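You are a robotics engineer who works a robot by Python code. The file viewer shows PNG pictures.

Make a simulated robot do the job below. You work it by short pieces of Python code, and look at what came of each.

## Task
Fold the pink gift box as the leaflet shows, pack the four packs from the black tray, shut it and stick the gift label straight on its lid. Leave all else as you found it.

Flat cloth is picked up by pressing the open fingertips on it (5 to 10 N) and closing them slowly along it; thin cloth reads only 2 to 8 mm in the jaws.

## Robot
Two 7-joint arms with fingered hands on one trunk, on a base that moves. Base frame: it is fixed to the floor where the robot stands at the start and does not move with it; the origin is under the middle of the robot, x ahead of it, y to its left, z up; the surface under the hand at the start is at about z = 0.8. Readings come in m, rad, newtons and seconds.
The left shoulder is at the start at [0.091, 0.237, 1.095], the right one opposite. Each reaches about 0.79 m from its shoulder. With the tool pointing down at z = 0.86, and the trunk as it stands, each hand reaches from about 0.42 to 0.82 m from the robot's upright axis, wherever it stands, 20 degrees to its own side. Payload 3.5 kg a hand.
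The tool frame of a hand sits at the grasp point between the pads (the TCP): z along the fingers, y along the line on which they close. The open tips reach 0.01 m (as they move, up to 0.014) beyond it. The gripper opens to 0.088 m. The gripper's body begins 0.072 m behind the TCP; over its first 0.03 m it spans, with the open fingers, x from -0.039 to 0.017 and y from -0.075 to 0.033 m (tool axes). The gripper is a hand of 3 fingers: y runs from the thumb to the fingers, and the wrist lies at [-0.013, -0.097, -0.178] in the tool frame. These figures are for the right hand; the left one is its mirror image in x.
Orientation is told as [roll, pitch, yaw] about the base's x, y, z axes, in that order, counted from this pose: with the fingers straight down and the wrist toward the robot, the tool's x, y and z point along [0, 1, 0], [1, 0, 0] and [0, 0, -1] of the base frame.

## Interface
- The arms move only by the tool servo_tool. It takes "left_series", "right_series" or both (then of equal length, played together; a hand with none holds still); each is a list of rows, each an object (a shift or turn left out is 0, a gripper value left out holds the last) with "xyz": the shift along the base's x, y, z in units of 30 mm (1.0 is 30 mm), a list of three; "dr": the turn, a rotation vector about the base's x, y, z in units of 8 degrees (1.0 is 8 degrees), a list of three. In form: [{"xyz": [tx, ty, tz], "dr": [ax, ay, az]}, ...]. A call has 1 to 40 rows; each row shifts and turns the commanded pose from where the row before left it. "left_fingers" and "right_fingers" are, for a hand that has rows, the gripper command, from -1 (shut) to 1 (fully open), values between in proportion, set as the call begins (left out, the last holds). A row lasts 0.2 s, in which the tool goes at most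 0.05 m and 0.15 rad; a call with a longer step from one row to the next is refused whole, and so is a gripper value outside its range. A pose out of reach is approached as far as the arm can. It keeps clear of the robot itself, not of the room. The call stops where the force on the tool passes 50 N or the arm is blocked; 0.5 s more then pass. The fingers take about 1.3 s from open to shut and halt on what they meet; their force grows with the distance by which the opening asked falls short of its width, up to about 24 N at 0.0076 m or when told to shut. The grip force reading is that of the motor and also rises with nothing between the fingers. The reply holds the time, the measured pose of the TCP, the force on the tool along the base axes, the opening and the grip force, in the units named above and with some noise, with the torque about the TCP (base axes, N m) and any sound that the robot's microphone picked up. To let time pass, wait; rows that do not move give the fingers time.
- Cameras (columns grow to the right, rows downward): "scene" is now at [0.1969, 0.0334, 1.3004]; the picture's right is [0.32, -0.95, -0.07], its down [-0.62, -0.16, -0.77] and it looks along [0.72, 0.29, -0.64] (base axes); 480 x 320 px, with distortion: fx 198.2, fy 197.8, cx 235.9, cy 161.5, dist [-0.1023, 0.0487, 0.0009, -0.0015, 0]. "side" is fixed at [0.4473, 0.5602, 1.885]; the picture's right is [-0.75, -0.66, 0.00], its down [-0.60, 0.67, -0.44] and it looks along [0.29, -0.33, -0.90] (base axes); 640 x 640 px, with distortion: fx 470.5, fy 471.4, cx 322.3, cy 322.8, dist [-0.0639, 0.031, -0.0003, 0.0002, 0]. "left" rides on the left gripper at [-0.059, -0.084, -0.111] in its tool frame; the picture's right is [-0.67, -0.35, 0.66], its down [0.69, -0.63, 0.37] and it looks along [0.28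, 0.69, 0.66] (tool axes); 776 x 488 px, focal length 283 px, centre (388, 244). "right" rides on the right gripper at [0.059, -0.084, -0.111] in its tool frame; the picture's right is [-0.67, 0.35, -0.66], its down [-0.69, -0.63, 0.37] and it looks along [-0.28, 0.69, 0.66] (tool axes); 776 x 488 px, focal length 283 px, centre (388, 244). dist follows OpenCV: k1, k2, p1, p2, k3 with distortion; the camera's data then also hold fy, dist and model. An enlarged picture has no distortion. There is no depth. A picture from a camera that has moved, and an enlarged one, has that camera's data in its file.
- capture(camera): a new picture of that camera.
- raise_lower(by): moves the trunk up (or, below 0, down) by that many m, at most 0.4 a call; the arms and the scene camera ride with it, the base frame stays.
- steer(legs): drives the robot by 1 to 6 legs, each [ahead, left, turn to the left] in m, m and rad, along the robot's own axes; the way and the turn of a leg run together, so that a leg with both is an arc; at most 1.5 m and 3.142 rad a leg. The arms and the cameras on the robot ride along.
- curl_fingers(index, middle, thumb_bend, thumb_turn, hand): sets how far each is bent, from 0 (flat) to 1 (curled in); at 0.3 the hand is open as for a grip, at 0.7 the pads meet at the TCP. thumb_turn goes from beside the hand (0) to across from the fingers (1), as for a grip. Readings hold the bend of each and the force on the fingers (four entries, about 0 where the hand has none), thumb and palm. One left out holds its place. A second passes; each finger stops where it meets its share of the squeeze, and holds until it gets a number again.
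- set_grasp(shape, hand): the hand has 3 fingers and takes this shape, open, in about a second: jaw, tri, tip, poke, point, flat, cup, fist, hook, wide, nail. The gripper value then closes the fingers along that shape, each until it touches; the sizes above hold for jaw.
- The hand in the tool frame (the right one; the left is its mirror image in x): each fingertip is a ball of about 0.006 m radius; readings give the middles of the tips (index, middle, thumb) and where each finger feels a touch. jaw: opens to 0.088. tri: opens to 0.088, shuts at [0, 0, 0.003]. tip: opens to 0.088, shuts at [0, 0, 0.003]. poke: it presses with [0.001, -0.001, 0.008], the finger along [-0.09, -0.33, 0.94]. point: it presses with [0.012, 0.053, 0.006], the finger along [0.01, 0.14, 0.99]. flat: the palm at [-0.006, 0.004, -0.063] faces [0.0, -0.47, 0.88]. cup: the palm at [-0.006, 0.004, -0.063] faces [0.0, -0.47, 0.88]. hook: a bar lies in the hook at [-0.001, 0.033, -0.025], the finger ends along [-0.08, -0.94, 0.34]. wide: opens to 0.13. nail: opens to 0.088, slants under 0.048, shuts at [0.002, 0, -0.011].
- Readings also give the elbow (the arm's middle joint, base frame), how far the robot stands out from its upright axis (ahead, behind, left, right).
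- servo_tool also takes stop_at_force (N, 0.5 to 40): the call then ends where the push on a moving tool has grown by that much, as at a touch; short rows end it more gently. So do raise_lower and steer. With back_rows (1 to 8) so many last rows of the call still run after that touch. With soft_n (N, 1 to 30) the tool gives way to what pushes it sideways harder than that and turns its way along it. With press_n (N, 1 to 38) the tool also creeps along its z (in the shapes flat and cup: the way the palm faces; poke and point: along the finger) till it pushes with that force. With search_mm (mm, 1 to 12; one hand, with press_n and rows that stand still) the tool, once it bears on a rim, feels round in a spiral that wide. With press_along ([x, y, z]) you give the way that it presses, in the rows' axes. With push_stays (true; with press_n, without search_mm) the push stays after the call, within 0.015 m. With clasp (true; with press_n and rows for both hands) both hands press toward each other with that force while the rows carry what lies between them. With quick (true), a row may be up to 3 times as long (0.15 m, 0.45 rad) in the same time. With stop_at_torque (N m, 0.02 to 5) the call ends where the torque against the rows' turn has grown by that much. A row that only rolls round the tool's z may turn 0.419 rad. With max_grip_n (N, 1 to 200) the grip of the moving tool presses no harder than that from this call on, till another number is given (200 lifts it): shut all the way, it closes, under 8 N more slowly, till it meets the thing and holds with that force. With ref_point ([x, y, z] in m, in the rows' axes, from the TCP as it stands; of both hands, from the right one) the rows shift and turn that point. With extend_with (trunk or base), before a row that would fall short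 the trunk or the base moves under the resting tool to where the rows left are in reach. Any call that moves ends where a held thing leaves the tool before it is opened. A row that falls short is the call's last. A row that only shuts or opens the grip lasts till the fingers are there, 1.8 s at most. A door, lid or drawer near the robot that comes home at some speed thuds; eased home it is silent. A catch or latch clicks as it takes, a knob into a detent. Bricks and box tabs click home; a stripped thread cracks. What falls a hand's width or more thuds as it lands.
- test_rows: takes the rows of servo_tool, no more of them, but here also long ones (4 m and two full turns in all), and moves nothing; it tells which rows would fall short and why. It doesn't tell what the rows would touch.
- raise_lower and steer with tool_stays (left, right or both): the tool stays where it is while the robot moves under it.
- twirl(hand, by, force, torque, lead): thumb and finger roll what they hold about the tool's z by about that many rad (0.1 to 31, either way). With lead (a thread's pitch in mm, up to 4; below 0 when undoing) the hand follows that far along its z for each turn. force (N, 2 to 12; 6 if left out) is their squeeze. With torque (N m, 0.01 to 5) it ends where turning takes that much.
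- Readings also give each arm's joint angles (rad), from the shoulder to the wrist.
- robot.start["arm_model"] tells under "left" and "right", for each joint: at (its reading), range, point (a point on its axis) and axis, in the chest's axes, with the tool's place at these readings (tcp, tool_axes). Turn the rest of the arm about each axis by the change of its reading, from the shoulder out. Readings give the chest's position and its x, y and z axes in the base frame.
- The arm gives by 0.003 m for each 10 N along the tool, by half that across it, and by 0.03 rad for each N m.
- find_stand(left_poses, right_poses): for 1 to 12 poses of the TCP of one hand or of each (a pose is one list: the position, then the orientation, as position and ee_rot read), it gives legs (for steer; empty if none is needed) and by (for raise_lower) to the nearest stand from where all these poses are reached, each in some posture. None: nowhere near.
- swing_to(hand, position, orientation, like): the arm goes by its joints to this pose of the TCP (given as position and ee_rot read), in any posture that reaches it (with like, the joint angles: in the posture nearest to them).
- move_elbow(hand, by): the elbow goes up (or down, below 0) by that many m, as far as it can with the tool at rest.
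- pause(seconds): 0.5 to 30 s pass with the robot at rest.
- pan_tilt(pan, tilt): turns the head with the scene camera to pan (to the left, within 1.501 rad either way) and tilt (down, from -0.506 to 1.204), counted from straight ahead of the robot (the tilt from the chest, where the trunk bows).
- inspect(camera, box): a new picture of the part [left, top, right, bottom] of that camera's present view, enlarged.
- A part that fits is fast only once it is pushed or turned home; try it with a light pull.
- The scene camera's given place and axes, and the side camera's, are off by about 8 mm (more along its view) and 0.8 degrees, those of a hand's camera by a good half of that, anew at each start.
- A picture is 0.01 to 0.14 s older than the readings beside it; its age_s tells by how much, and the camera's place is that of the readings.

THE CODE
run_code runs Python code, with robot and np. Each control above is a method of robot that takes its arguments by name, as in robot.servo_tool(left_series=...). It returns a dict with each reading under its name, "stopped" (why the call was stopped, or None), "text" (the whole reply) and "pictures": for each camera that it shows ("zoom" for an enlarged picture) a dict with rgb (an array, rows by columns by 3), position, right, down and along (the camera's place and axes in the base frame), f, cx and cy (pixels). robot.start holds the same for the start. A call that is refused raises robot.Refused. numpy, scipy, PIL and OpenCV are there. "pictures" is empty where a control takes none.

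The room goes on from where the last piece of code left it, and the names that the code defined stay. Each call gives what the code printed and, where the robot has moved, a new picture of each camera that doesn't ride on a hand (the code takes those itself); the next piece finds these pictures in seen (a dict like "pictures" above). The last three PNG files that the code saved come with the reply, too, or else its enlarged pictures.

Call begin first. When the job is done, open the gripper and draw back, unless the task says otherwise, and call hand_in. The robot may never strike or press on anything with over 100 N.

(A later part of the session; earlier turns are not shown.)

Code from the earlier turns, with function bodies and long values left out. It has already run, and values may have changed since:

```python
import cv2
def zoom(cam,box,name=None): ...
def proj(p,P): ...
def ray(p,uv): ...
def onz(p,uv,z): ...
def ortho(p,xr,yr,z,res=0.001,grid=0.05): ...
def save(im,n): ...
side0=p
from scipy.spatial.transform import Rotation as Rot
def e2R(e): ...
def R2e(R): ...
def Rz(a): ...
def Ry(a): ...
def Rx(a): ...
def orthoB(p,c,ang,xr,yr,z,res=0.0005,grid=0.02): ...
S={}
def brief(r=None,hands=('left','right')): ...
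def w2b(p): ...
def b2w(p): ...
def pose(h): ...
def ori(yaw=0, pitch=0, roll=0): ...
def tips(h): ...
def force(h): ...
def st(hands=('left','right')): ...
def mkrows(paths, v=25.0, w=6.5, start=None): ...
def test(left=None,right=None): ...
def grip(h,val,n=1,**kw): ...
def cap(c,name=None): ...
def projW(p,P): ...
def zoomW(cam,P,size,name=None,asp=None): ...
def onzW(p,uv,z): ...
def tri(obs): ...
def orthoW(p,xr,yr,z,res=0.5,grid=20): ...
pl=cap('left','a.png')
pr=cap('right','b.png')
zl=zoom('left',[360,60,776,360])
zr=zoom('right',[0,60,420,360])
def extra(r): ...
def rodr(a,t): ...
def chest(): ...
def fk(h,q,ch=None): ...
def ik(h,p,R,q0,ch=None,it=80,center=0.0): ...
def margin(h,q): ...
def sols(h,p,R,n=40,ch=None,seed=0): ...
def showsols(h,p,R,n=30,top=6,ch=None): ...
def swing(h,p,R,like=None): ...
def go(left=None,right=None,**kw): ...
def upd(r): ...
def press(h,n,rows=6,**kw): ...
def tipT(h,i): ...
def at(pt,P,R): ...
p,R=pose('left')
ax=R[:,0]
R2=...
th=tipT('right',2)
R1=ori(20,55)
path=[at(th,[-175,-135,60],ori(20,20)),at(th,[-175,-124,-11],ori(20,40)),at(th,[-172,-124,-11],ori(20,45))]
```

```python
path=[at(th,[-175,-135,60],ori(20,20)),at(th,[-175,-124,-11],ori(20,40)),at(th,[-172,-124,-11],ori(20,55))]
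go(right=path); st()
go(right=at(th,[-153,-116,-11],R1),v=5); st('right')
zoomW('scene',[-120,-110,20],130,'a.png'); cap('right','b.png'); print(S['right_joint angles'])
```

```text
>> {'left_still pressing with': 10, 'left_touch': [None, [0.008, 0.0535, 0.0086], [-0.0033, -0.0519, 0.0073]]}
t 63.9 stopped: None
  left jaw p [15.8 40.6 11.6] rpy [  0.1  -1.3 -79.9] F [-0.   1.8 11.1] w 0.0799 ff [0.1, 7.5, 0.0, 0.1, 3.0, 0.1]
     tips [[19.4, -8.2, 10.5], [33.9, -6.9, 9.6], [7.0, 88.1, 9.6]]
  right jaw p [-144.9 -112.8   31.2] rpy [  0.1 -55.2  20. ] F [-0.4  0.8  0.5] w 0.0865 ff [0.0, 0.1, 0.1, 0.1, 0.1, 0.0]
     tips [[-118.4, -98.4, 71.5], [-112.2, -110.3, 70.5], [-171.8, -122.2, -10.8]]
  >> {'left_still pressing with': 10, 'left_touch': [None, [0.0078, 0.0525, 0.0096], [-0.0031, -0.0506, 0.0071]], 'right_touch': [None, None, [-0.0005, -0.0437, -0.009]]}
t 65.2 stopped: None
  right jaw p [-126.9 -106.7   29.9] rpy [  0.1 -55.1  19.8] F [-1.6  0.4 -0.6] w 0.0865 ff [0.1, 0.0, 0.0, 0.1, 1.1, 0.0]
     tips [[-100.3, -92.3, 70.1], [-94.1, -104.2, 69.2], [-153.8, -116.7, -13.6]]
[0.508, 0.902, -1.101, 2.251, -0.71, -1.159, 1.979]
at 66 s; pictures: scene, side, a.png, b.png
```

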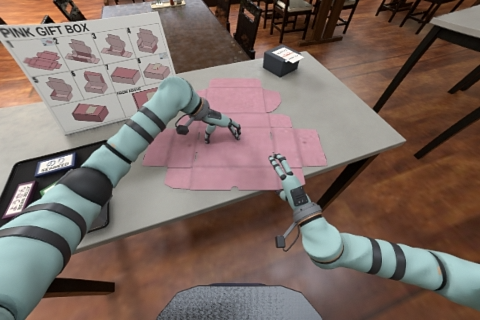

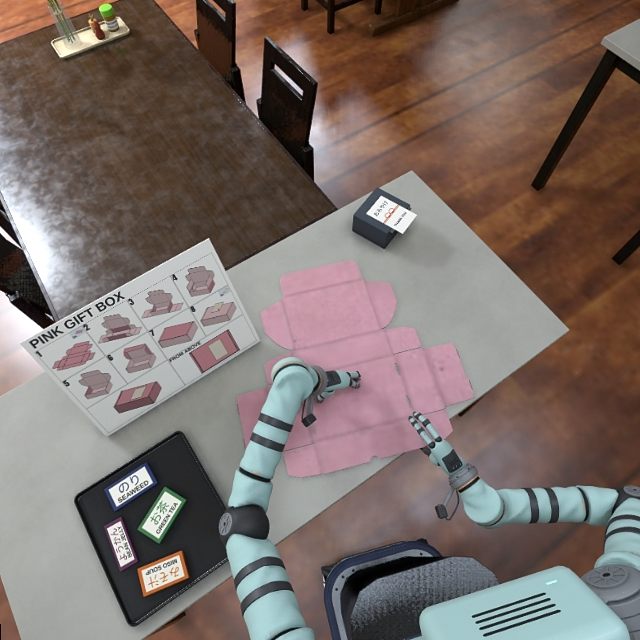

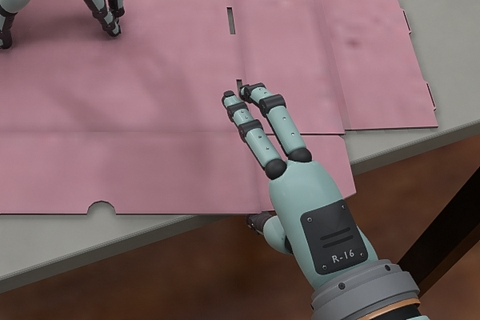

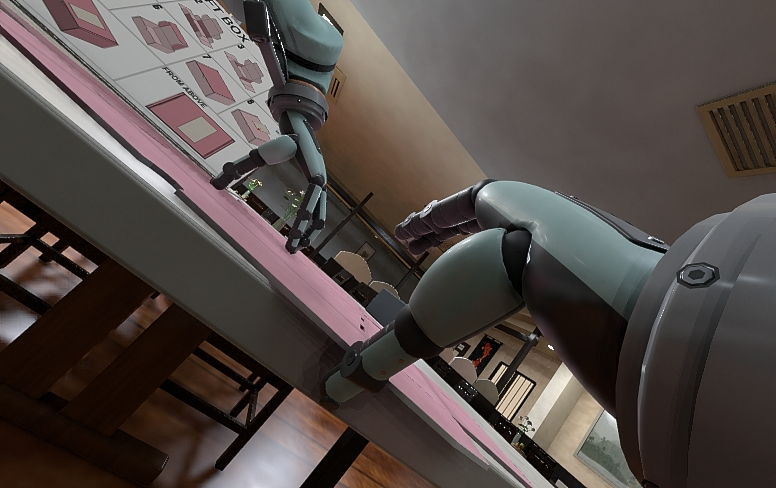

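```python
QUIET=True
def upd(r):
    for k in [k for k in S if k.endswith('_touch') or 'mean force' in k or 'still pressing' in k]: del S[k]
    for k,v in r.items():
        if k not in('pictures',): S[k]=v
    e=extra(r)
    if e: print('  >>',' | '.join(e)[:300])
    new=[k for k in r if k not in robot.start and 'joints allow' not in k and not k.startswith('stopped') and not k.endswith('_touch') and 'mean force' not in k and 'still pressing' not in k]
    if new: print('  >>',{k:r[k] for k in new})
    return r
def touch(h):
    p,R=pose(h); t=S.get(h+'_touch')
    return None if t is None else [None if x is None else np.round(p+R@(np.array(x)*1000),1).tolist() for x in t]
def frontpt(a,rho,off,Y,X0=-80.5):
    a=np.radians(a); return [X0-rho*np.cos(a)-off*np.sin(a),Y,1.5+rho*np.sin(a)-off*np.cos(a)]
for a,rho,off,pt in [(10,72,13,55),(20,69,12,55),(30,66,10,54),(45,62,8,52),(60,60,7,48),(75,60,7,44),(90,60,7,40)]:
    go(right=at(th,frontpt(a,rho,off,-112),ori(20,pt)),v=5,w=2)
    print(a,tips('right')[2].round(1),S['right_finger forces'],force('right').round(1),touch('right'),S['left_finger forces'])
zoomW('scene',[-80,-60,20],200,'a.png'); cap('left','b.png')
```

```text
10 [-152.4 -114.3    0.4] [0.0, 0.1, 0.0, 0.1, 2.9, 0.0] [-1.4 -1.5 -2.3] [None, None, [-156.0, -116.2, 10.3]] [0.1, 7.1, 0.1, 0.1, 3.0, 0.1]
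20 [-145.2 -110.    17.8] [0.0, 0.0, 0.0, 0.0, 3.9, 0.0] [-3.5 -1.8 -3.2] [None, None, [-151.0, -111.7, 29.0]] [0.1, 4.7, 0.1, 0.1, 4.5, 0.0]
30 [-139.5 -113.4   28.6] [0.1, 0.1, 0.0, 0.0, 3.9, 0.0] [-1.8 -2.  -2.7] [None, None, [-146.7, -116.0, 38.1]] [0.0, 4.7, 0.0, 0.1, 5.4, 0.0]
45 [-130.8 -111.2   38.7] [0.1, 0.0, 0.0, 0.0, 4.6, 0.1] [-4.  -2.6 -2. ] [None, None, [-136.9, -114.2, 52.0]] [0.1, 2.6, 0.0, 0.0, 7.8, 0.0]
60 [-113.  -112.2   52. ] [0.0, 0.0, 0.0, 0.0, 4.8, 0.0] [-3.1 -1.8 -2.5] [None, None, [-114.2, -113.3, 59.9]] [0.0, 3.5, 0.1, 0.1, 6.5, 0.1]
75 [-105.7 -109.7   59.9] [0.1, 0.0, 0.0, 0.1, 4.5, 0.0] [-3.6 -1.8 -3.5] [None, None, [-101.9, -109.7, 61.9]] [0.1, 3.7, 0.0, 0.0, 6.8, 0.1]
90 [ -86.8 -111.9   60.8] [0.0, 0.0, 0.0, 0.0, 4.8, 0.0] [-4.5 -3.3 -2.3] [None, None, [-83.3, -111.3, 61.9]] [0.1, 3.6, 0.1, 0.0, 4.5, 0.1]
at 77 s; pictures: scene, side, a.png, b.png
```

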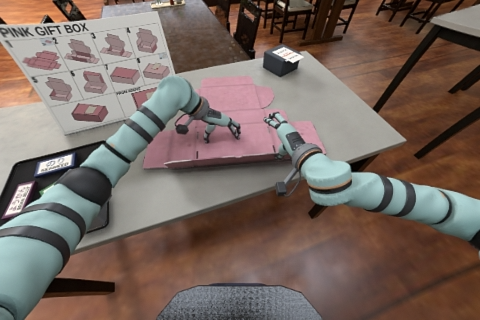

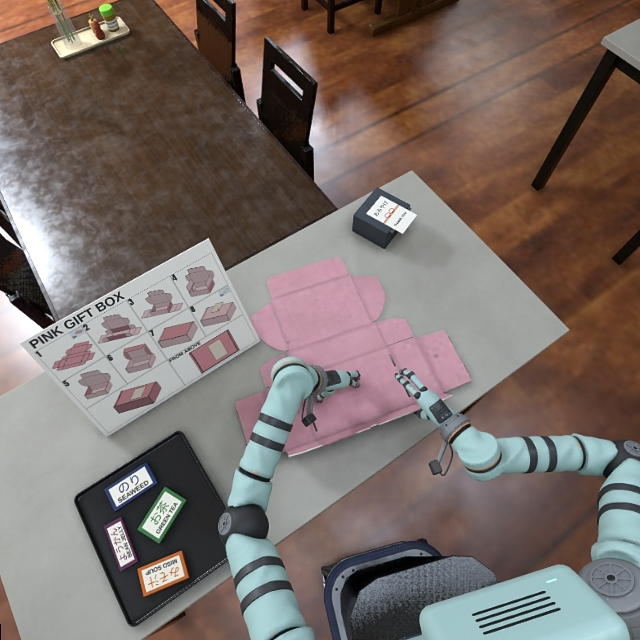

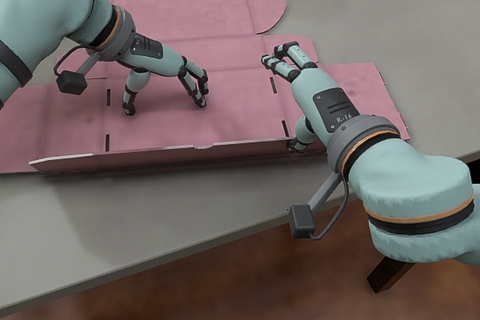

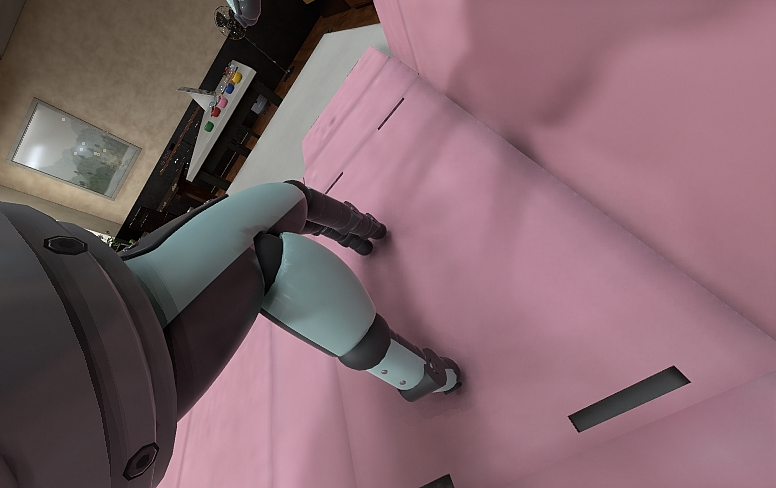

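```python
ps=zoom('side',[220,240,480,500]); save(orthoW(ps,(-180,400),(-300,300),2,res=0.7),'a.png')
for a in (80,70,60,50,40):
    go(right=at(th,frontpt(a,60,7,-112),ori(20,40)),v=5,w=2)
    print(a,tips('right')[2].round(1),S['right_finger forces'],force('right').round(1),touch('right'),S['left_finger forces'])
    if S['right_finger forces'][4]<0.2: break
zoomW('scene',[-80,-60,20],200,'b.png')
```

```text
80 [ -94.1 -108.6   63. ] [0.0, 0.0, 0.0, 0.1, 2.5, 0.0] [-0.9 -1.  -3. ] [None, None, [-90.2, -108.9, 64.4]] [0.0, 5.8, 0.1, 0.0, 4.0, 0.1]
70 [-103.  -112.3   59.3] [0.0, 0.1, 0.1, 0.0, 1.0, 0.1] [-1.3  0.2 -0.6] [None, None, [-98.7, -111.5, 63.1]] [0.0, 5.9, 0.0, 0.0, 3.8, 0.1]
60 [-113.5 -111.8   49.5] [0.1, 0.0, 0.0, 0.0, 0.2, 0.0] [-0.7 -0.4  0. ] None [0.0, 5.9, 0.0, 0.1, 3.7, 0.0]
50 [-125.1 -112.2   43. ] [0.1, 0.0, 0.0, 0.1, 0.0, 0.0] [-0.3  0.8 -0.4] None [0.0, 4.2, 0.0, 0.1, 5.0, 0.1]
at 85 s; pictures: scene, side, a.png, b.png
```

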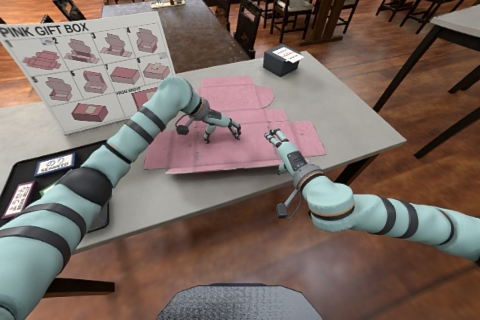

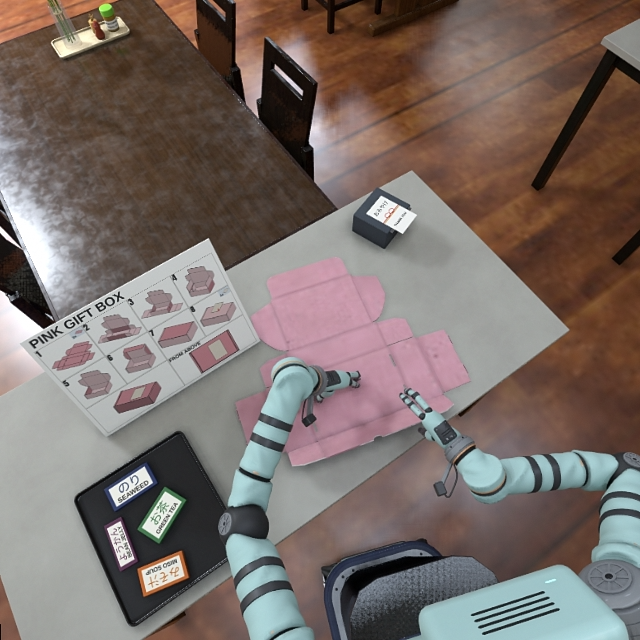

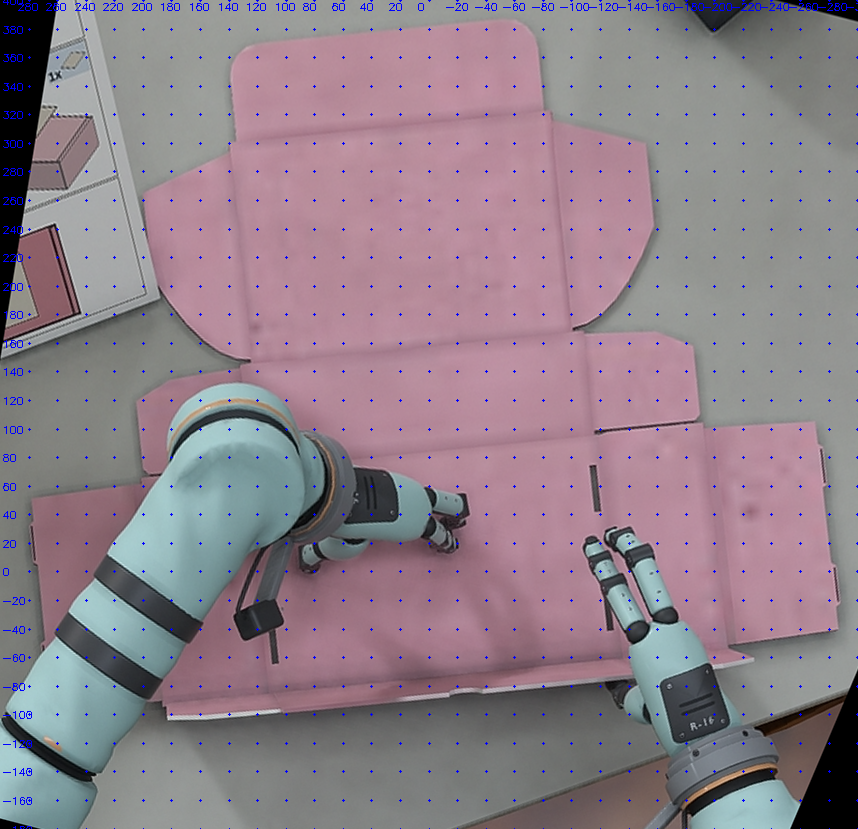

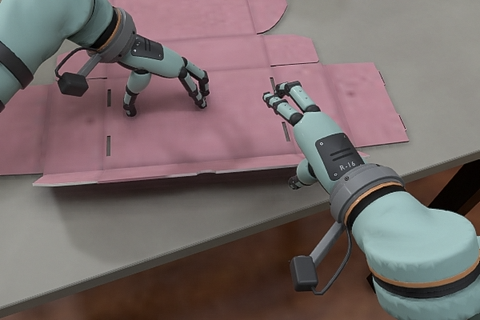

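```python
go(right=[at(th,[-160,-130,80],ori(20,30)),at(th,[-160,-260,130],ori(10,10))])
p,R=pose('left')
go(left=[([p[0]-6,p[1]-18,p[2]],Rz(-5.3)@R),([0.7,-8,p[2]],Rz(-5.3)@R)],v=4,w=1,press_n=10,push_stays=True); st()
ps=zoom('side',[220,240,500,520]); save(orthoW(ps,(-180,400),(-350,250),2,res=0.7),'a.png')
pc=cap('side')
for k in ('position','right','down','along','f','cx','cy'): print(k,ps[k],pc[k])
```

```text
t 92.1 stopped: None
  left jaw p [ 0.9 -5.9 10.4] rpy [  0.3  -1.5 -84.8] F [ 2.2  3.  11.3] w 0.0788 ff [0.1, 7.7, 0.1, 0.0, 2.9, 0.0]
     tips [[0.3, -54.9, 9.5], [14.3, -52.6, 9.0], [-4.5, 40.4, 8.1]]
  right jaw p [-109.  -250.8  137.9] rpy [ -0.2 -10.1   9.8] F [-0.1 -1.5  0.7] w 0.081 ff [0.1, 0.0, 0.1, 0.0, 0.0, 0.0]
     tips [[-60.9, -238.0, 145.2], [-58.1, -251.0, 143.3], [-157.5, -259.0, 128.6]]
position [0.447 0.56  1.885] [0.447 0.56  1.885]
right [-0.749 -0.663  0.   ] [-0.749 -0.663  0.   ]
down [-0.597  0.674 -0.435] [-0.597  0.674 -0.435]
along [ 0.289 -0.326 -0.9  ] [ 0.289 -0.326 -0.9  ]
f 1058.2 470.5
cx 233.2 322.3
cy 188.4 322.8
at 93 s; pictures: scene, side, a.png
```

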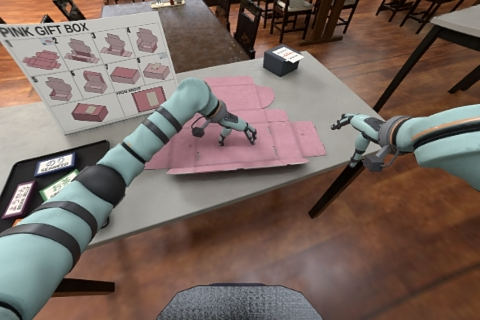

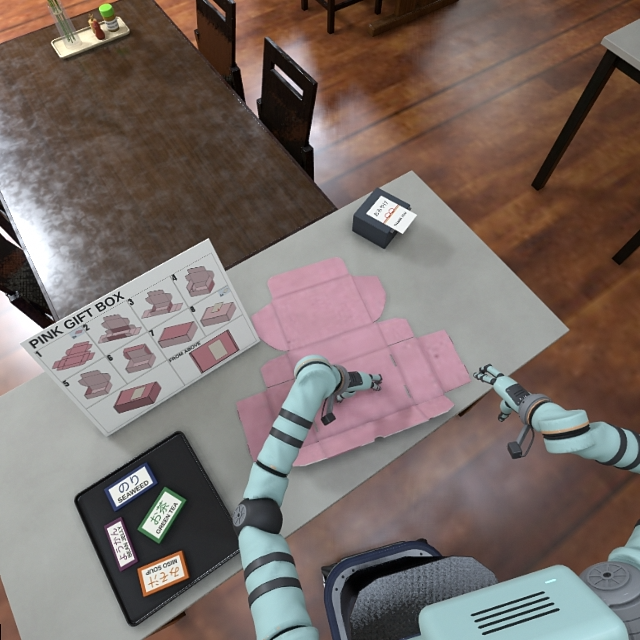

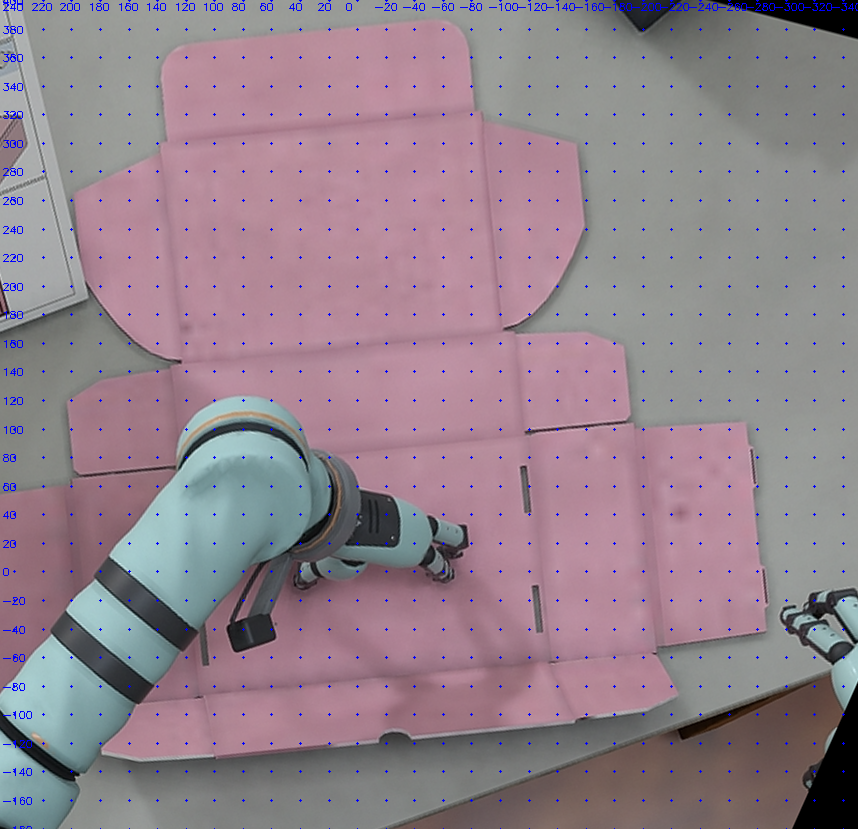

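```python
lib3=r'''
TZ=0.5  # table height in W
# panels in flat coordinates (mm); parent, hinge point, hinge axis (positive = fold up/in)
def mir(pts,s): return [(x,s*y) for x,y in pts]
PAN={'base':(None,None,None,[(-79.5,-123.5),(79.5,-123.5),(79.5,123.5),(-79.5,123.5)]),
 'F':('base',(-79.5,0),(0,1),[(-79.5,-120),(-152.5,-120),(-152.5,-10.5),(-148,-9.5),(-143,-5),(-142,0),(-143,5),(-148,9.5),(-152.5,10.5),(-152.5,120),(-79.5,120)]),
 'B':('base',(79.5,0),(0,-1),[(79.5,-120),(152.5,-120),(152.5,120),(79.5,120)]),
 'lid':('B',(152.5,0),(0,-1),[(152.5,-112.5),(307,-112.5),(307,112.5),(152.5,112.5)]),
 'T':('lid',(307,0),(0,-1),[(307,-107.5),(356,-107.5),(368,-102),(374,-90),(374,90),(368,102),(356,107.5),(307,107.5)])}
for n,s in (('L',1),('R',-1)):
    PAN['eF'+n]=('F',(0,s*120),(s,0),mir([(-82.5,120),(-82.5,192),(-85.5,195),(-134.5,195),(-146.5,170),(-150,120)],s))
    PAN['eB'+n]=('B',(0,s*120),(s,0),mir([(82.5,120),(82.5,192),(85.5,195),(134.5,195),(146.5,170),(150,120)],s))
    PAN['S'+n]=('base',(0,s*123.5),(s,0),mir([(-81,123.5),(-81,197),(81,197),(81,123.5)],s))
    PAN['M'+n]=('S'+n,(0,s*197),(s,0),mir([(-78,197),(-78,204),(78,204),(78,197)],s))
    PAN['I'+n]=('M'+n,(0,s*204),(s,0),mir([(-78,204),(-75,274.5),(-57,274.5),(-55,277.5),(-29,277.5),(-27,274.5),(27,274.5),(29,277.5),(55,277.5),(57,274.5),(75,274.5),(78,204)],s))
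    PAN['W'+n]=('lid',(0,s*112.5),(s,0),mir([(155.5,112.5),(158,124),(165,136),(180,151),(200,165),(220,176.5),(277,176.5),(300,112.5)],s))
BOX=dict(x=-1.,y=-2.,a=0.2,**{k:0. for k in PAN if k!='base'})
def panT(n,B):
    par,hp,ax,_=PAN[n]
    if par is None: return Rz(B['a']),np.array([B['x'],B['y'],TZ+1.2])
    R,t=panT(par,B); Ri=rodr(np.array([ax[0],ax[1],0.]),np.radians(B[n])); h=np.array([hp[0],hp[1],0.])
    return R@Ri,t+R@(h-Ri@h)
def pp(n,x,y,z=0,B=None):
    R,t=panT(n,B or BOX); return R@np.array([x,y,z],float)+t
def bx(x,y,z,B=None):
    B=B or BOX; return Rz(B['a'])@np.array([x,y,z],float)+np.array([B['x'],B['y'],0])
def tob(P,B=None):
    B=B or BOX; return Rz(B['a']).T@(np.asarray(P,float)-np.array([B['x'],B['y'],0]))
def polys(B,only=None):
    out=[]
    for n in PAN:
        if only and n not in only: continue
        R,t=panT(n,B); P=np.array([(x,y,0) for x,y in PAN[n][3]],float)@R.T+t; out.append((n,P))
        if n=='base':
            for sx in (1,-1):
                for sy in (1,-1):
                    out.append(('slot',np.array([(sx*25.5,sy*114.3,0),(sx*58.5,sy*114.3,0),(sx*58.5,sy*119,0),(sx*25.5,sy*119,0)])@R.T+t))
    return out
def overlay(p,B=None,scale=1,only=None,hands=True):
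    B=B or BOX; im=np.ascontiguousarray(p['rgb']).copy()
    if scale!=1: im=cv2.resize(im,None,fx=scale,fy=scale,interpolation=cv2.INTER_CUBIC)
    for n,P in polys(B,only):
        Q=np.vstack([np.linspace(P[i],P[(i+1)%len(P)],max(2,int(np.linalg.norm(P[i]-P[(i+1)%len(P)])/4))) for i in range(len(P))])
        uv=(projW(p,Q)+0.5)*scale-0.5
        for u,v in uv:
            if 0<=u<im.shape[1] and 0<=v<im.shape[0]: cv2.circle(im,(int(round(u*4)),int(round(v*4))),3,(0,0,255),-1,cv2.LINE_AA,2)
    if hands:
        for h in ('left','right'):
            for u,v in (projW(p,tips(h))+0.5)*scale-0.5:
                if 0<=u<im.shape[1] and 0<=v<im.shape[0]: cv2.circle(im,(int(round(u)),int(round(v))),2,(255,255,0),-1)
    return im
CAL={}
def fix(p,cam):
    if cam not in CAL or p.get('fixed'): return p
    rv,t=CAL[cam][:3],CAL[cam][3:]
    M=np.array([p['right'],p['down'],p['along']]).T
    q=dict(p); q['position']=np.array(p['position'])+M@t/1000; M2=M@Rot.from_rotvec(rv,degrees=True).as_matrix()
    q['right'],q['down'],q['along']=M2.T; q['fixed']=True; return q
def cap(c,name=None):
    p=fix(robot.capture(camera=c)['pictures'][c],c)
    if name: save(p['rgb'],name)
    return p
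def zoom(cam,box,name=None):
    p=fix(robot.inspect(camera=cam,box=[int(b) for b in box])['pictures']['zoom'],cam)
    if name: save(p['rgb'],name)
    return p
'''
open('lib3.py','w').write(lib3); exec(lib3)
p,R=pose('left')
go(left=[(p+[0,0,100],R),([0,170,200],ori(-50))])
BOX.update(x=14,y=-1.6,a=5.3,F=50)
zc=zoomW('scene',[60,0,0],260); zs=zoom('side',[215,240,505,520])
save(overlay(zc,scale=2),'a.png'); save(overlay(zs,scale=1.4),'b.png')
```

```text
!! left off by 5.2 mm 1.0 deg [1.234, 0.969, -0.489, 1.651, 1.955, -1.726, 0.443]
at 99 s; pictures: scene, side, a.png, b.png
```

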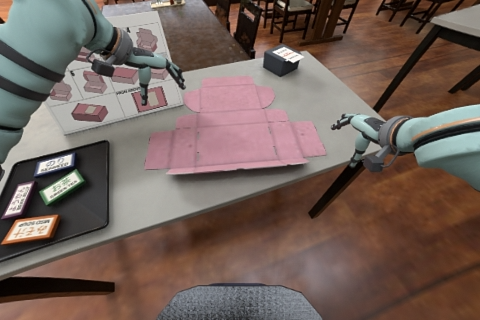

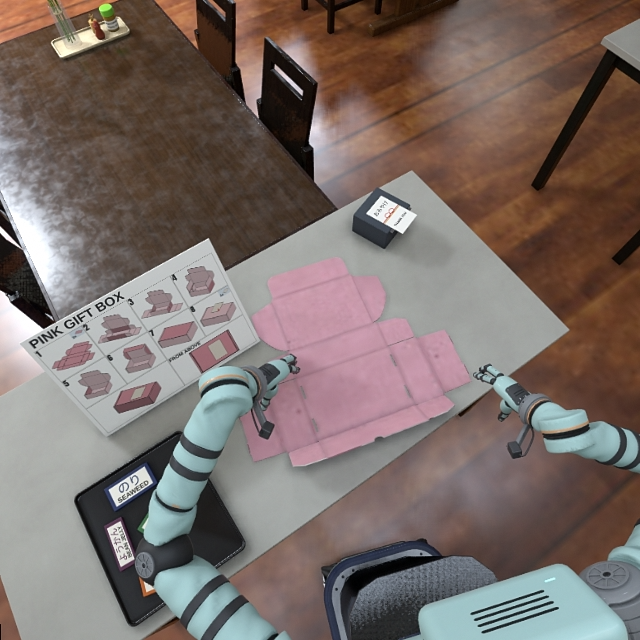

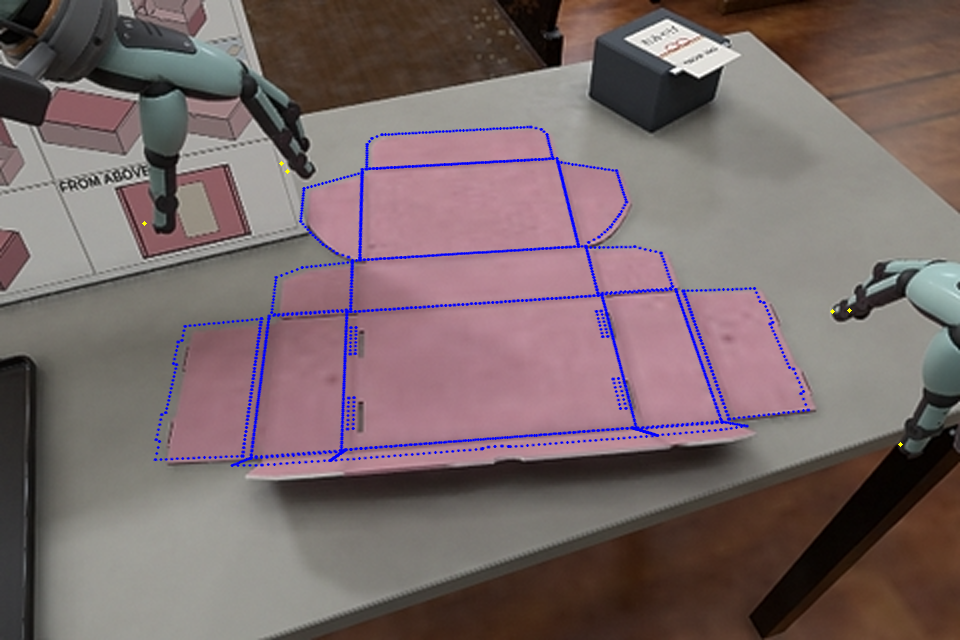

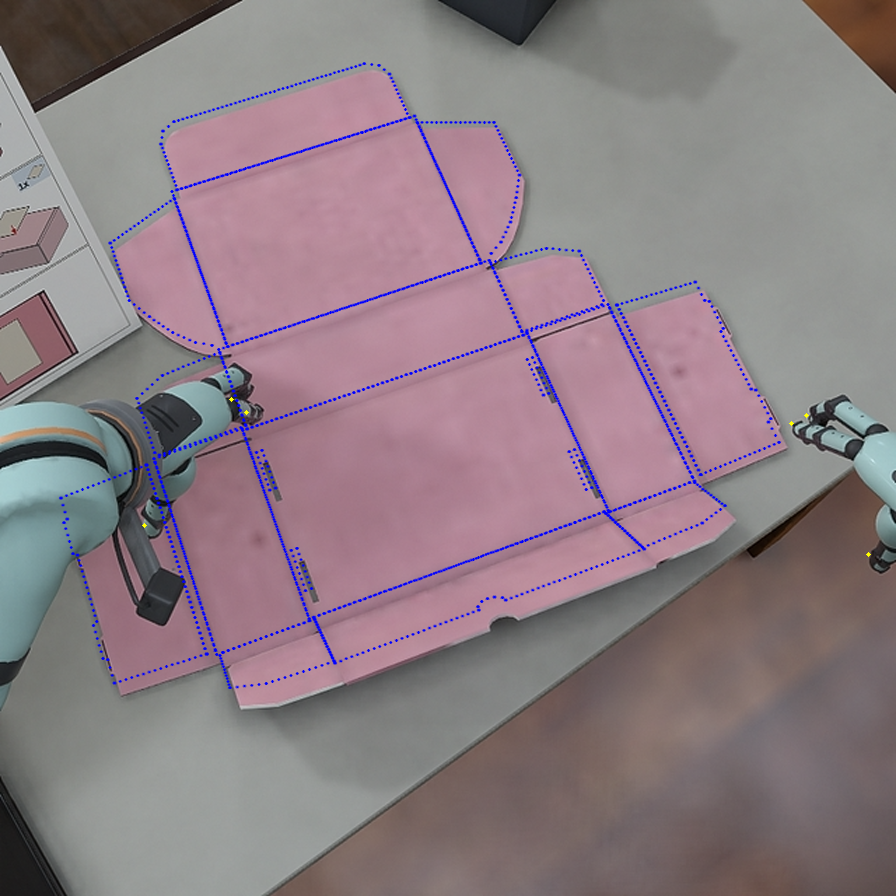

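```python
from scipy.optimize import least_squares
from scipy.ndimage import map_coordinates, gaussian_filter
def outline_samples(step=8):
    out=[]
    allp={n:np.array(PAN[n][3],float) for n in PAN}
    def inside(q):
        return any(cv2.pointPolygonTest(P.astype(np.float32),(float(q[0]),float(q[1])),False)>=0 for P in allp.values())
    for n,P in allp.items():
        if n[0]=='M': continue
        for i in range(len(P)):
            a,b=P[i],P[(i+1)%len(P)]; L=np.linalg.norm(b-a)
            if L<24: continue
            if n[0]=='W' and min(a[0],b[0])<219: continue
            d=(b-a)/L; nr=np.array([d[1],-d[0]])
            if cv2.pointPolygonTest(P.astype(np.float32),tuple(map(float,(a+b)/2+nr*1)),False)>0: nr=-nr
            for s in np.arange(5,L-4,step):
                q=a+d*s
                if not inside(q+nr*5) and not inside(q+nr*10): out.append((n,q,nr))
    return out
OS=outline_samples(); print(len(OS))
def pinkness(p):
    im=p['rgb'].astype(float); return gaussian_filter(((im[...,0]+im[...,2])/2-im[...,1])/(im.sum(-1)/3+20),0.7)
def os_pts(B,z=1.0):
    T={n:panT(n,B) for n in PAN}
    P=np.array([T[n][0]@np.array([q[0],q[1],z])+T[n][1] for n,q,nr in OS]); N=np.array([T[n][0]@np.array([nr[0],nr[1],0]) for n,q,nr in OS])
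    return P,N
def find_edges(p,B,rng):
    P,N=os_pts(B); pk=pinkness(p); H,W_=pk.shape; res=[]
    s=np.arange(-rng-4,rng+4.01,0.25)
    for i in range(len(P)):
        uv=projW(p,P[i]+s[:,None]*N[i])
        if uv.min()<2 or uv[:,0].max()>W_-3 or uv[:,1].max()>H-3: continue
        v=map_coordinates(pk,[uv[:,1],uv[:,0]],order=1)
        if v[:8].mean()<0.15 or abs(v[-8:].mean()+0.015)>0.04: continue
        th_=(v[:8].mean()+v[-8:].mean())/2; k=np.nonzero((v[:-1]>=th_)&(v[1:]<th_))[0]
        if len(k)!=1: continue
        k=k[0]; f=(v[k]-th_)/(v[k]-v[k+1]); e=uv[k]*(1-f)+uv[k+1]*f
        tg=np.cross(N[i],panT(OS[i][0],B)[0][:,2]); t2=projW(p,P[i]+tg)-projW(p,P[i]); t2/=np.linalg.norm(t2)
        res.append((i,e,np.array([t2[1],-t2[0]])))
    return res
hl=cap('left'); hr=cap('right')
sp=robot.start['pictures']
imgs=[('left',sp['left'],0),('right',sp['right'],0),('left',zl,0),('right',zr,0),('left',pl,0),('right',pr,0),('side',side0,0),('scene',sp['scene'],0),('scene',zc,1),('side',zs,1),('left',hl,1),('right',hr,1)]
tl,tr=tips('left'),tips('right')
clicks=[('scene',zc,tl[2],(163,224),2),('scene',zc,tl[0],(305,170),2),('scene',zc,tr[2],(912,446),2),('scene',zc,tr[0],(844,311),2),
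        ('side',zs,tl[2],(152,525),1.4),('side',zs,tl[0],(256,413),1.4),('side',zs,tr[2],(881,562),1.4),('side',zs,tr[0],(803,432),1.4)]
cams=['left','right','side','scene']; B0=dict(BOX,x=-1,y=-2,a=0.2,F=0)
def unpack(x):
    C={c:x[6*i:6*i+6] for i,c in enumerate(cams)}
    return C,[dict(B0,x=x[24],y=x[25],a=x[26]),dict(B0,x=x[27],y=x[28],a=x[29],F=x[30])]
x=np.r_[np.zeros(24),-1,-2,0.2,14,-1.6,5.3,42.]
for it,rng in enumerate([14,8,4,3]):
    C,Bs=unpack(x); CAL.update(C)
    E=[find_edges(fix(p,c),Bs[k],rng) for c,p,k in imgs]
    def f(x):
        C,Bs=unpack(x); CAL.update(C); Ps=[os_pts(B)[0] for B in Bs]; r=[]
        for (c,p,k),e in zip(imgs,E):
            if not e: continue
            uv=projW(fix(p,c),Ps[k][[i for i,_,_ in e]]); r.append(((uv-np.array([a for _,a,_ in e]))*np.array([a for _,_,a in e])).sum(1)/1.5)
        for c,p,P,uv,sc in clicks: r.append(projW(fix(p,c),P)-((np.array(uv)+0.5)/sc-0.5))
        for c in cams: r.append(C[c]/(np.array([0.3]*3+[3.]*3) if c in('left','right') else np.array([0.55]*3+[5.5]*3)))
        return np.concatenate(r)
    o=least_squares(f,x,loss='soft_l1'); x=o.x; print([len(e) for e in E],np.median(np.abs(o.fun)),x[24:].round(2))
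C,Bs=unpack(x); CAL.update(C); print(CAL); BOX.update(Bs[1])
save(overlay(fix(zc,'scene'),scale=2),'a.png'); save(overlay(fix(zs,'side'),scale=1.4),'b.png')
```

```text
198
[106, 97, 77, 62, 92, 76, 161, 139, 147, 162, 100, 67] 0.17737112924593293 [-2.98  0.67  0.46  9.51 -0.97  6.14 44.68]
[119, 99, 78, 64, 93, 78, 162, 98, 152, 172, 108, 76] 0.17201782164982463 [-2.92  0.71  0.49  9.72 -1.07  6.2  44.48]
[116, 96, 79, 65, 79, 68, 162, 27, 119, 171, 109, 58] 0.1671217776532127 [-2.7   0.53  0.54  9.96 -1.19  6.23 44.23]
[106, 66, 79, 65, 77, 63, 140, 7, 103, 171, 93, 49] 0.16559107280193716 [-2.58  0.5   0.54 10.12 -1.21  6.25 44.06]
{'left': array([-0.461, -0.11 ,  0.051, -1.536, -0.223, -1.107]), 'right': array([ 0.556, -0.034, -0.051, -1.404,  1.443, -1.758]), 'side': array([ 0.376,  0.06 , -0.625, -7.995,  5.514,  6.614]), 'scene': array([ 0.038, -0.098, -0.423, -7.756,  0.942, -3.076])}
at 101 s; pictures: a.png, b.png
```

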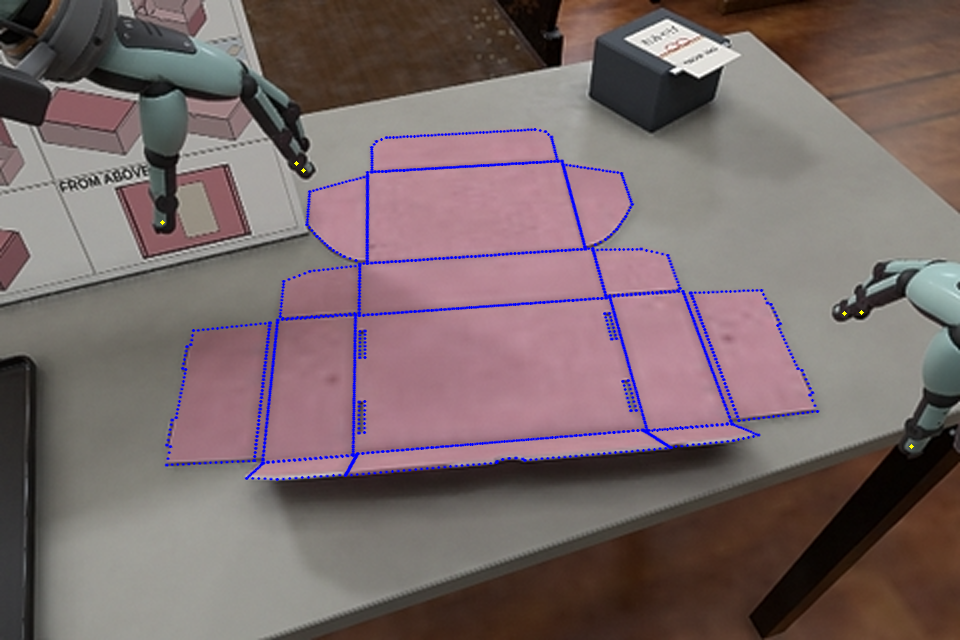

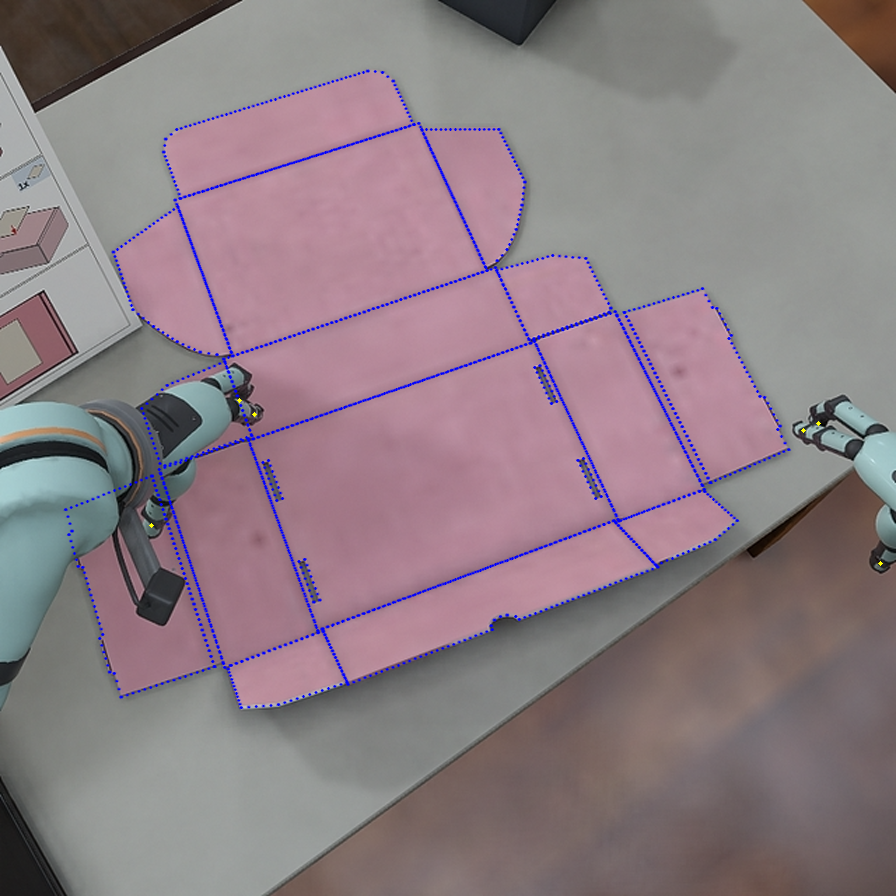

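```python
def oriB(yaw=0,pitch=0,roll=0): return Rz(BOX['a'])@ori(yaw,pitch,roll)
G=pp('F',-79.5-53,-35); Rg=oriB(0,46); print(G)
pre=G-Rg[:,2]*45
path=[(pre+[20,-60,50],oriB(0,20)),(pre,Rg)]
test(right=path+[(G,Rg),(G+[-15,-45,0],ori(0,46))])
go(right=path,rf=-0.2); go(right=(G,Rg),v=10); st('right')
zoomW('scene',G,150,'a.png'); cap('right','b.png')
```

```text
[-102.957  -48.806   38.555]
every row is in reach
right fingertips at the last pose, as now bent (base frame): [[0.495, 0.232, 0.873], [0.488, 0.22, 0.873], [0.434, 0.267, 0.802]]
t 107.5 stopped: None
  right jaw p [-103.8  -46.6   38.3] rpy [  0.1 -46.1   6.5] F [-0.3 -0.2 -1.2] w 0.036 ff [0.0, 0.0, 0.0, 0.0, 0.0, 0.0]
     tips [[-86.6, -39.4, 52.9], [-84.1, -54.4, 53.3], [-119.2, -48.3, 19.5]]
at 108 s; pictures: scene, side, a.png, b.png
```

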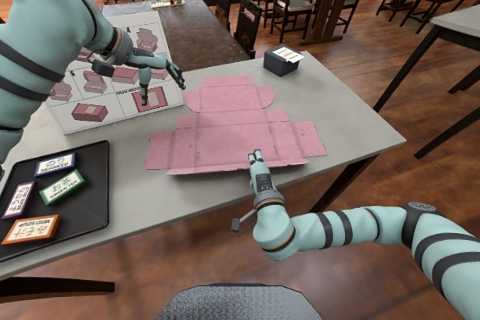

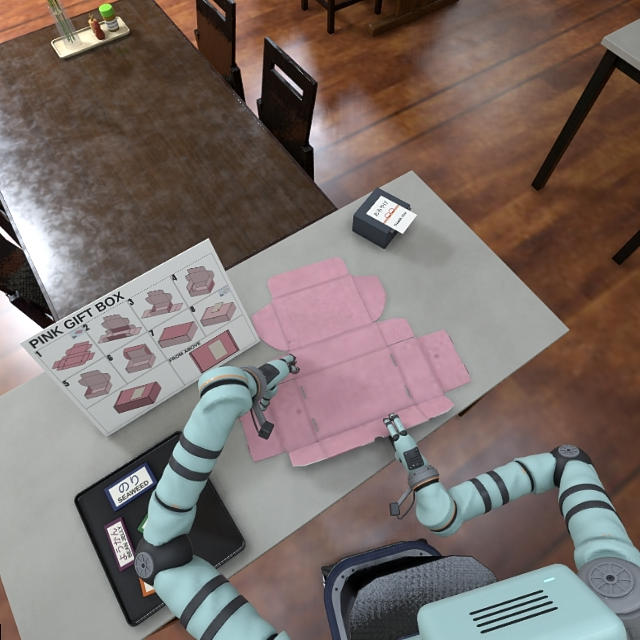

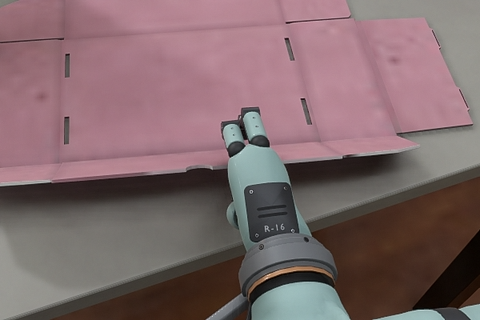

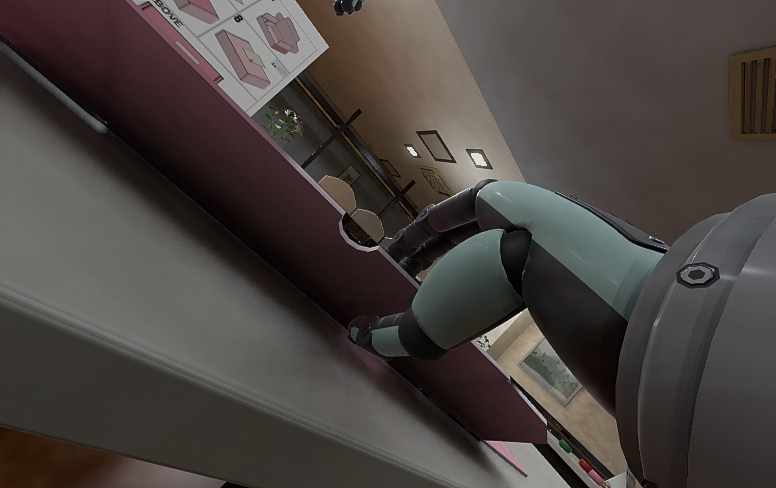

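```python
def fitsil(pics,keys,rngs=(12,5,3),B=None):
    B=dict(B or BOX); x=np.array([B[k] for k in keys],float)
    for rng in rngs:
        B.update(zip(keys,x)); E=[find_edges(p,B,rng) for p in pics]; x0=x.copy()
        def f(x):
            P=os_pts(dict(B,**dict(zip(keys,x))))[0]; r=[(x-x0)*0.05]
            for p,e in zip(pics,E):
                if e: r.append(((projW(p,P[[i for i,_,_ in e]])-np.array([a for _,a,_ in e]))*np.array([a for _,_,a in e])).sum(1))
            return np.concatenate(r)
        o=least_squares(f,x,loss='cauchy'); x=o.x
    B.update(zip(keys,x)); print('fit',{k:round(B[k],1) for k in keys},[len(e) for e in E],'res %.2f'%np.median(np.abs(o.fun)))
    return B
def views(P=None,sz=260,ss=290):
    P=bx(50,0,30) if P is None else P
    return zoomW('scene',P,sz),zoomW('side',P,ss)
def show(zc,zs,name='a.png',B=None,ov=True):
    if ov: a=overlay(zc,B,scale=1.5); b=overlay(zs,B)
    else: a=cv2.resize(zc['rgb'],None,fx=1.5,fy=1.5,interpolation=cv2.INTER_CUBIC); b=zs['rgb']
    a=np.vstack([a,np.zeros((b.shape[0]-a.shape[0],a.shape[1],3),np.uint8)])
    save(np.hstack([a,b]),name)
grip('right',-1,max_grip_n=10); st('right'); print(touch('right'))
old=dict(BOX); new=dict(BOX,x=-10,y=-50,a=0)
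p,R=pose('right')
mid=dict(BOX,x=5,y=-20,a=3)
go(right=[(bx(*tob(p,old),B=b),Rz(b['a']-old['a'])@R) for b in (mid,new)],v=6,w=1.5); st('right')
BOX.update(new)
zc,zs=views(); BOX.update(fitsil([zc,zs],['x','y','a','F'])); show(zc,zs)
```

```text
t 110.0 stopped: None
  right jaw p [-104.1  -46.7   38.6] rpy [ -0.1 -46.1   6.5] F [-0.2 -0.2  0.3] w 0.0 ff [4.7, 4.3, 0.0, 0.0, 8.6, 0.0]
     tips [[-100.2, -41.6, 38.4], [-98.0, -55.5, 38.0], [-108.9, -46.7, 32.3]]
[[-103.4, -41.7, 35.7], [-101.2, -55.5, 35.0], [-105.6, -46.7, 34.2]]
t 112.1 stopped: None
  right jaw p [-129.   -84.1   38.6] rpy [  0.1 -46.2  -0.1] F [ 0.1  0.4 -0.2] w 0.0002 ff [3.6, 5.5, 0.0, 0.0, 9.2, 0.0]
     tips [[-126.4, -79.1, 38.2], [-123.6, -93.8, 38.6], [-133.7, -83.5, 32.3]]
fit {'x': np.float64(-17.2), 'y': np.float64(-31.3), 'a': np.float64(9.3), 'F': np.float64(40.2)} [35, 89] res 0.29
at 112 s; pictures: scene, side, a.png
```

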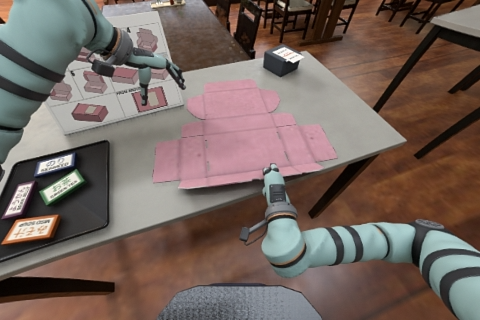

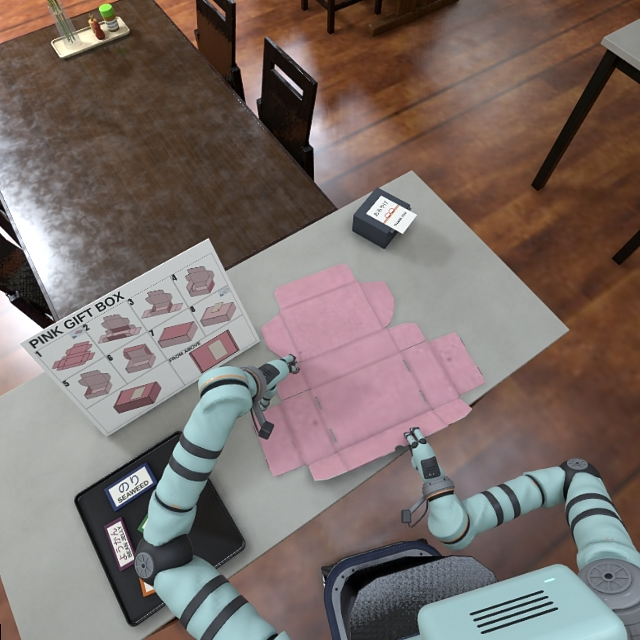

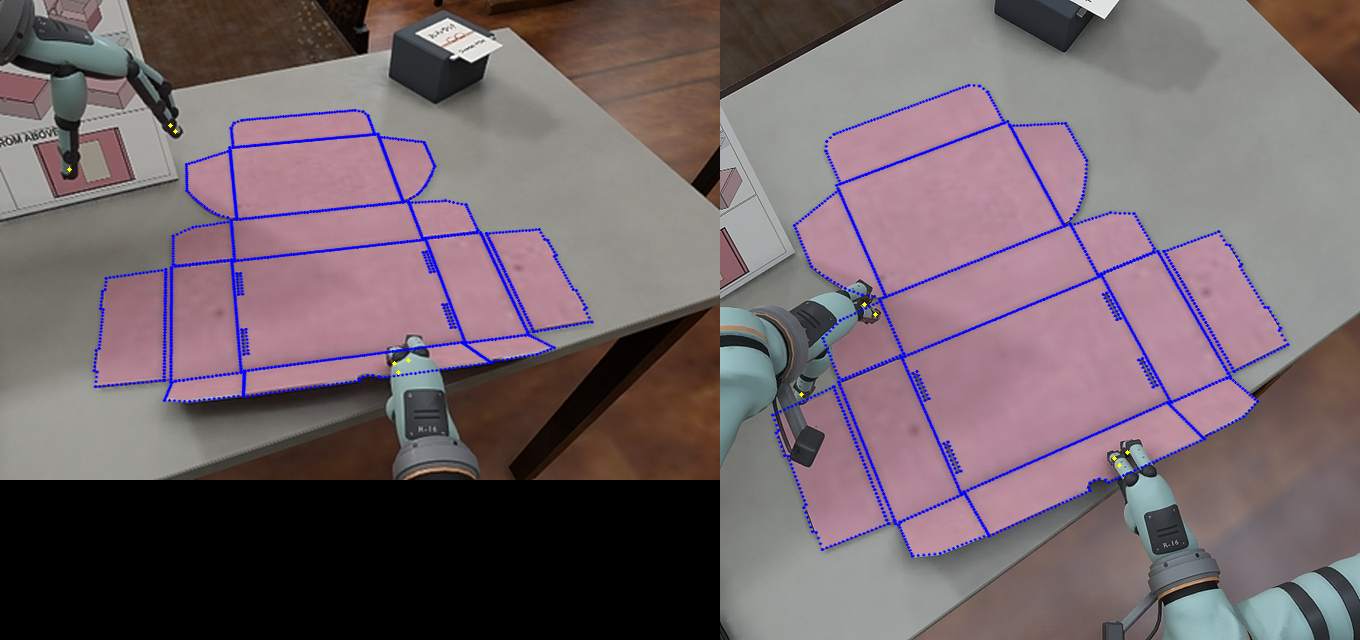

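```python
grip('right',-0.2,max_grip_n=200)
p,R=pose('right')
go(right=[(p-R[:,2]*45,R),([-140,-150,130],ori(20,15)),([-120,-130,200],ori(80,0))])
upd(robot.set_grasp(shape='nail',hand='right')); grip('right',-0.3); st('right'); print(S['right_joint angles'],S['right_bend'])
p,R=pose('right')
zoomW('scene',p+[0,0,15],70,'a.png'); zoomW('right',p+[0,0,12],200,'b.png')
```

```text
>> {'right hand out of reach, approached as far as the arm can': 'row 4 (row 4: joint 4 at its end (1 is at the shoulder); short by 0.013 m and 0.087 rad)'}
  !! right off by 127.9 mm 84.5 deg [0.627, 0.635, -1.063, 2.517, 0.04, -2.016, 1.799]
t 117.6 stopped: None
  right nail p [-157.7  -97.    82.1] rpy [ -1.1 -40.2   4.4] F [ 0.4 -0.3  0.1] w 0.0303 ff [0.0, 0.0, 0.0, 0.0, 0.0, 0.0]
     tips [[-149.4, -95.1, 103.2], [-185.7, -105.9, 111.1], [-182.2, -98.1, 76.9]]
[0.628, 0.635, -1.065, 2.515, 0.037, -2.016, 1.803] [0.67, 0.93, 0.47, 1.0]
at 118 s; pictures: scene, side, a.png, b.png
```

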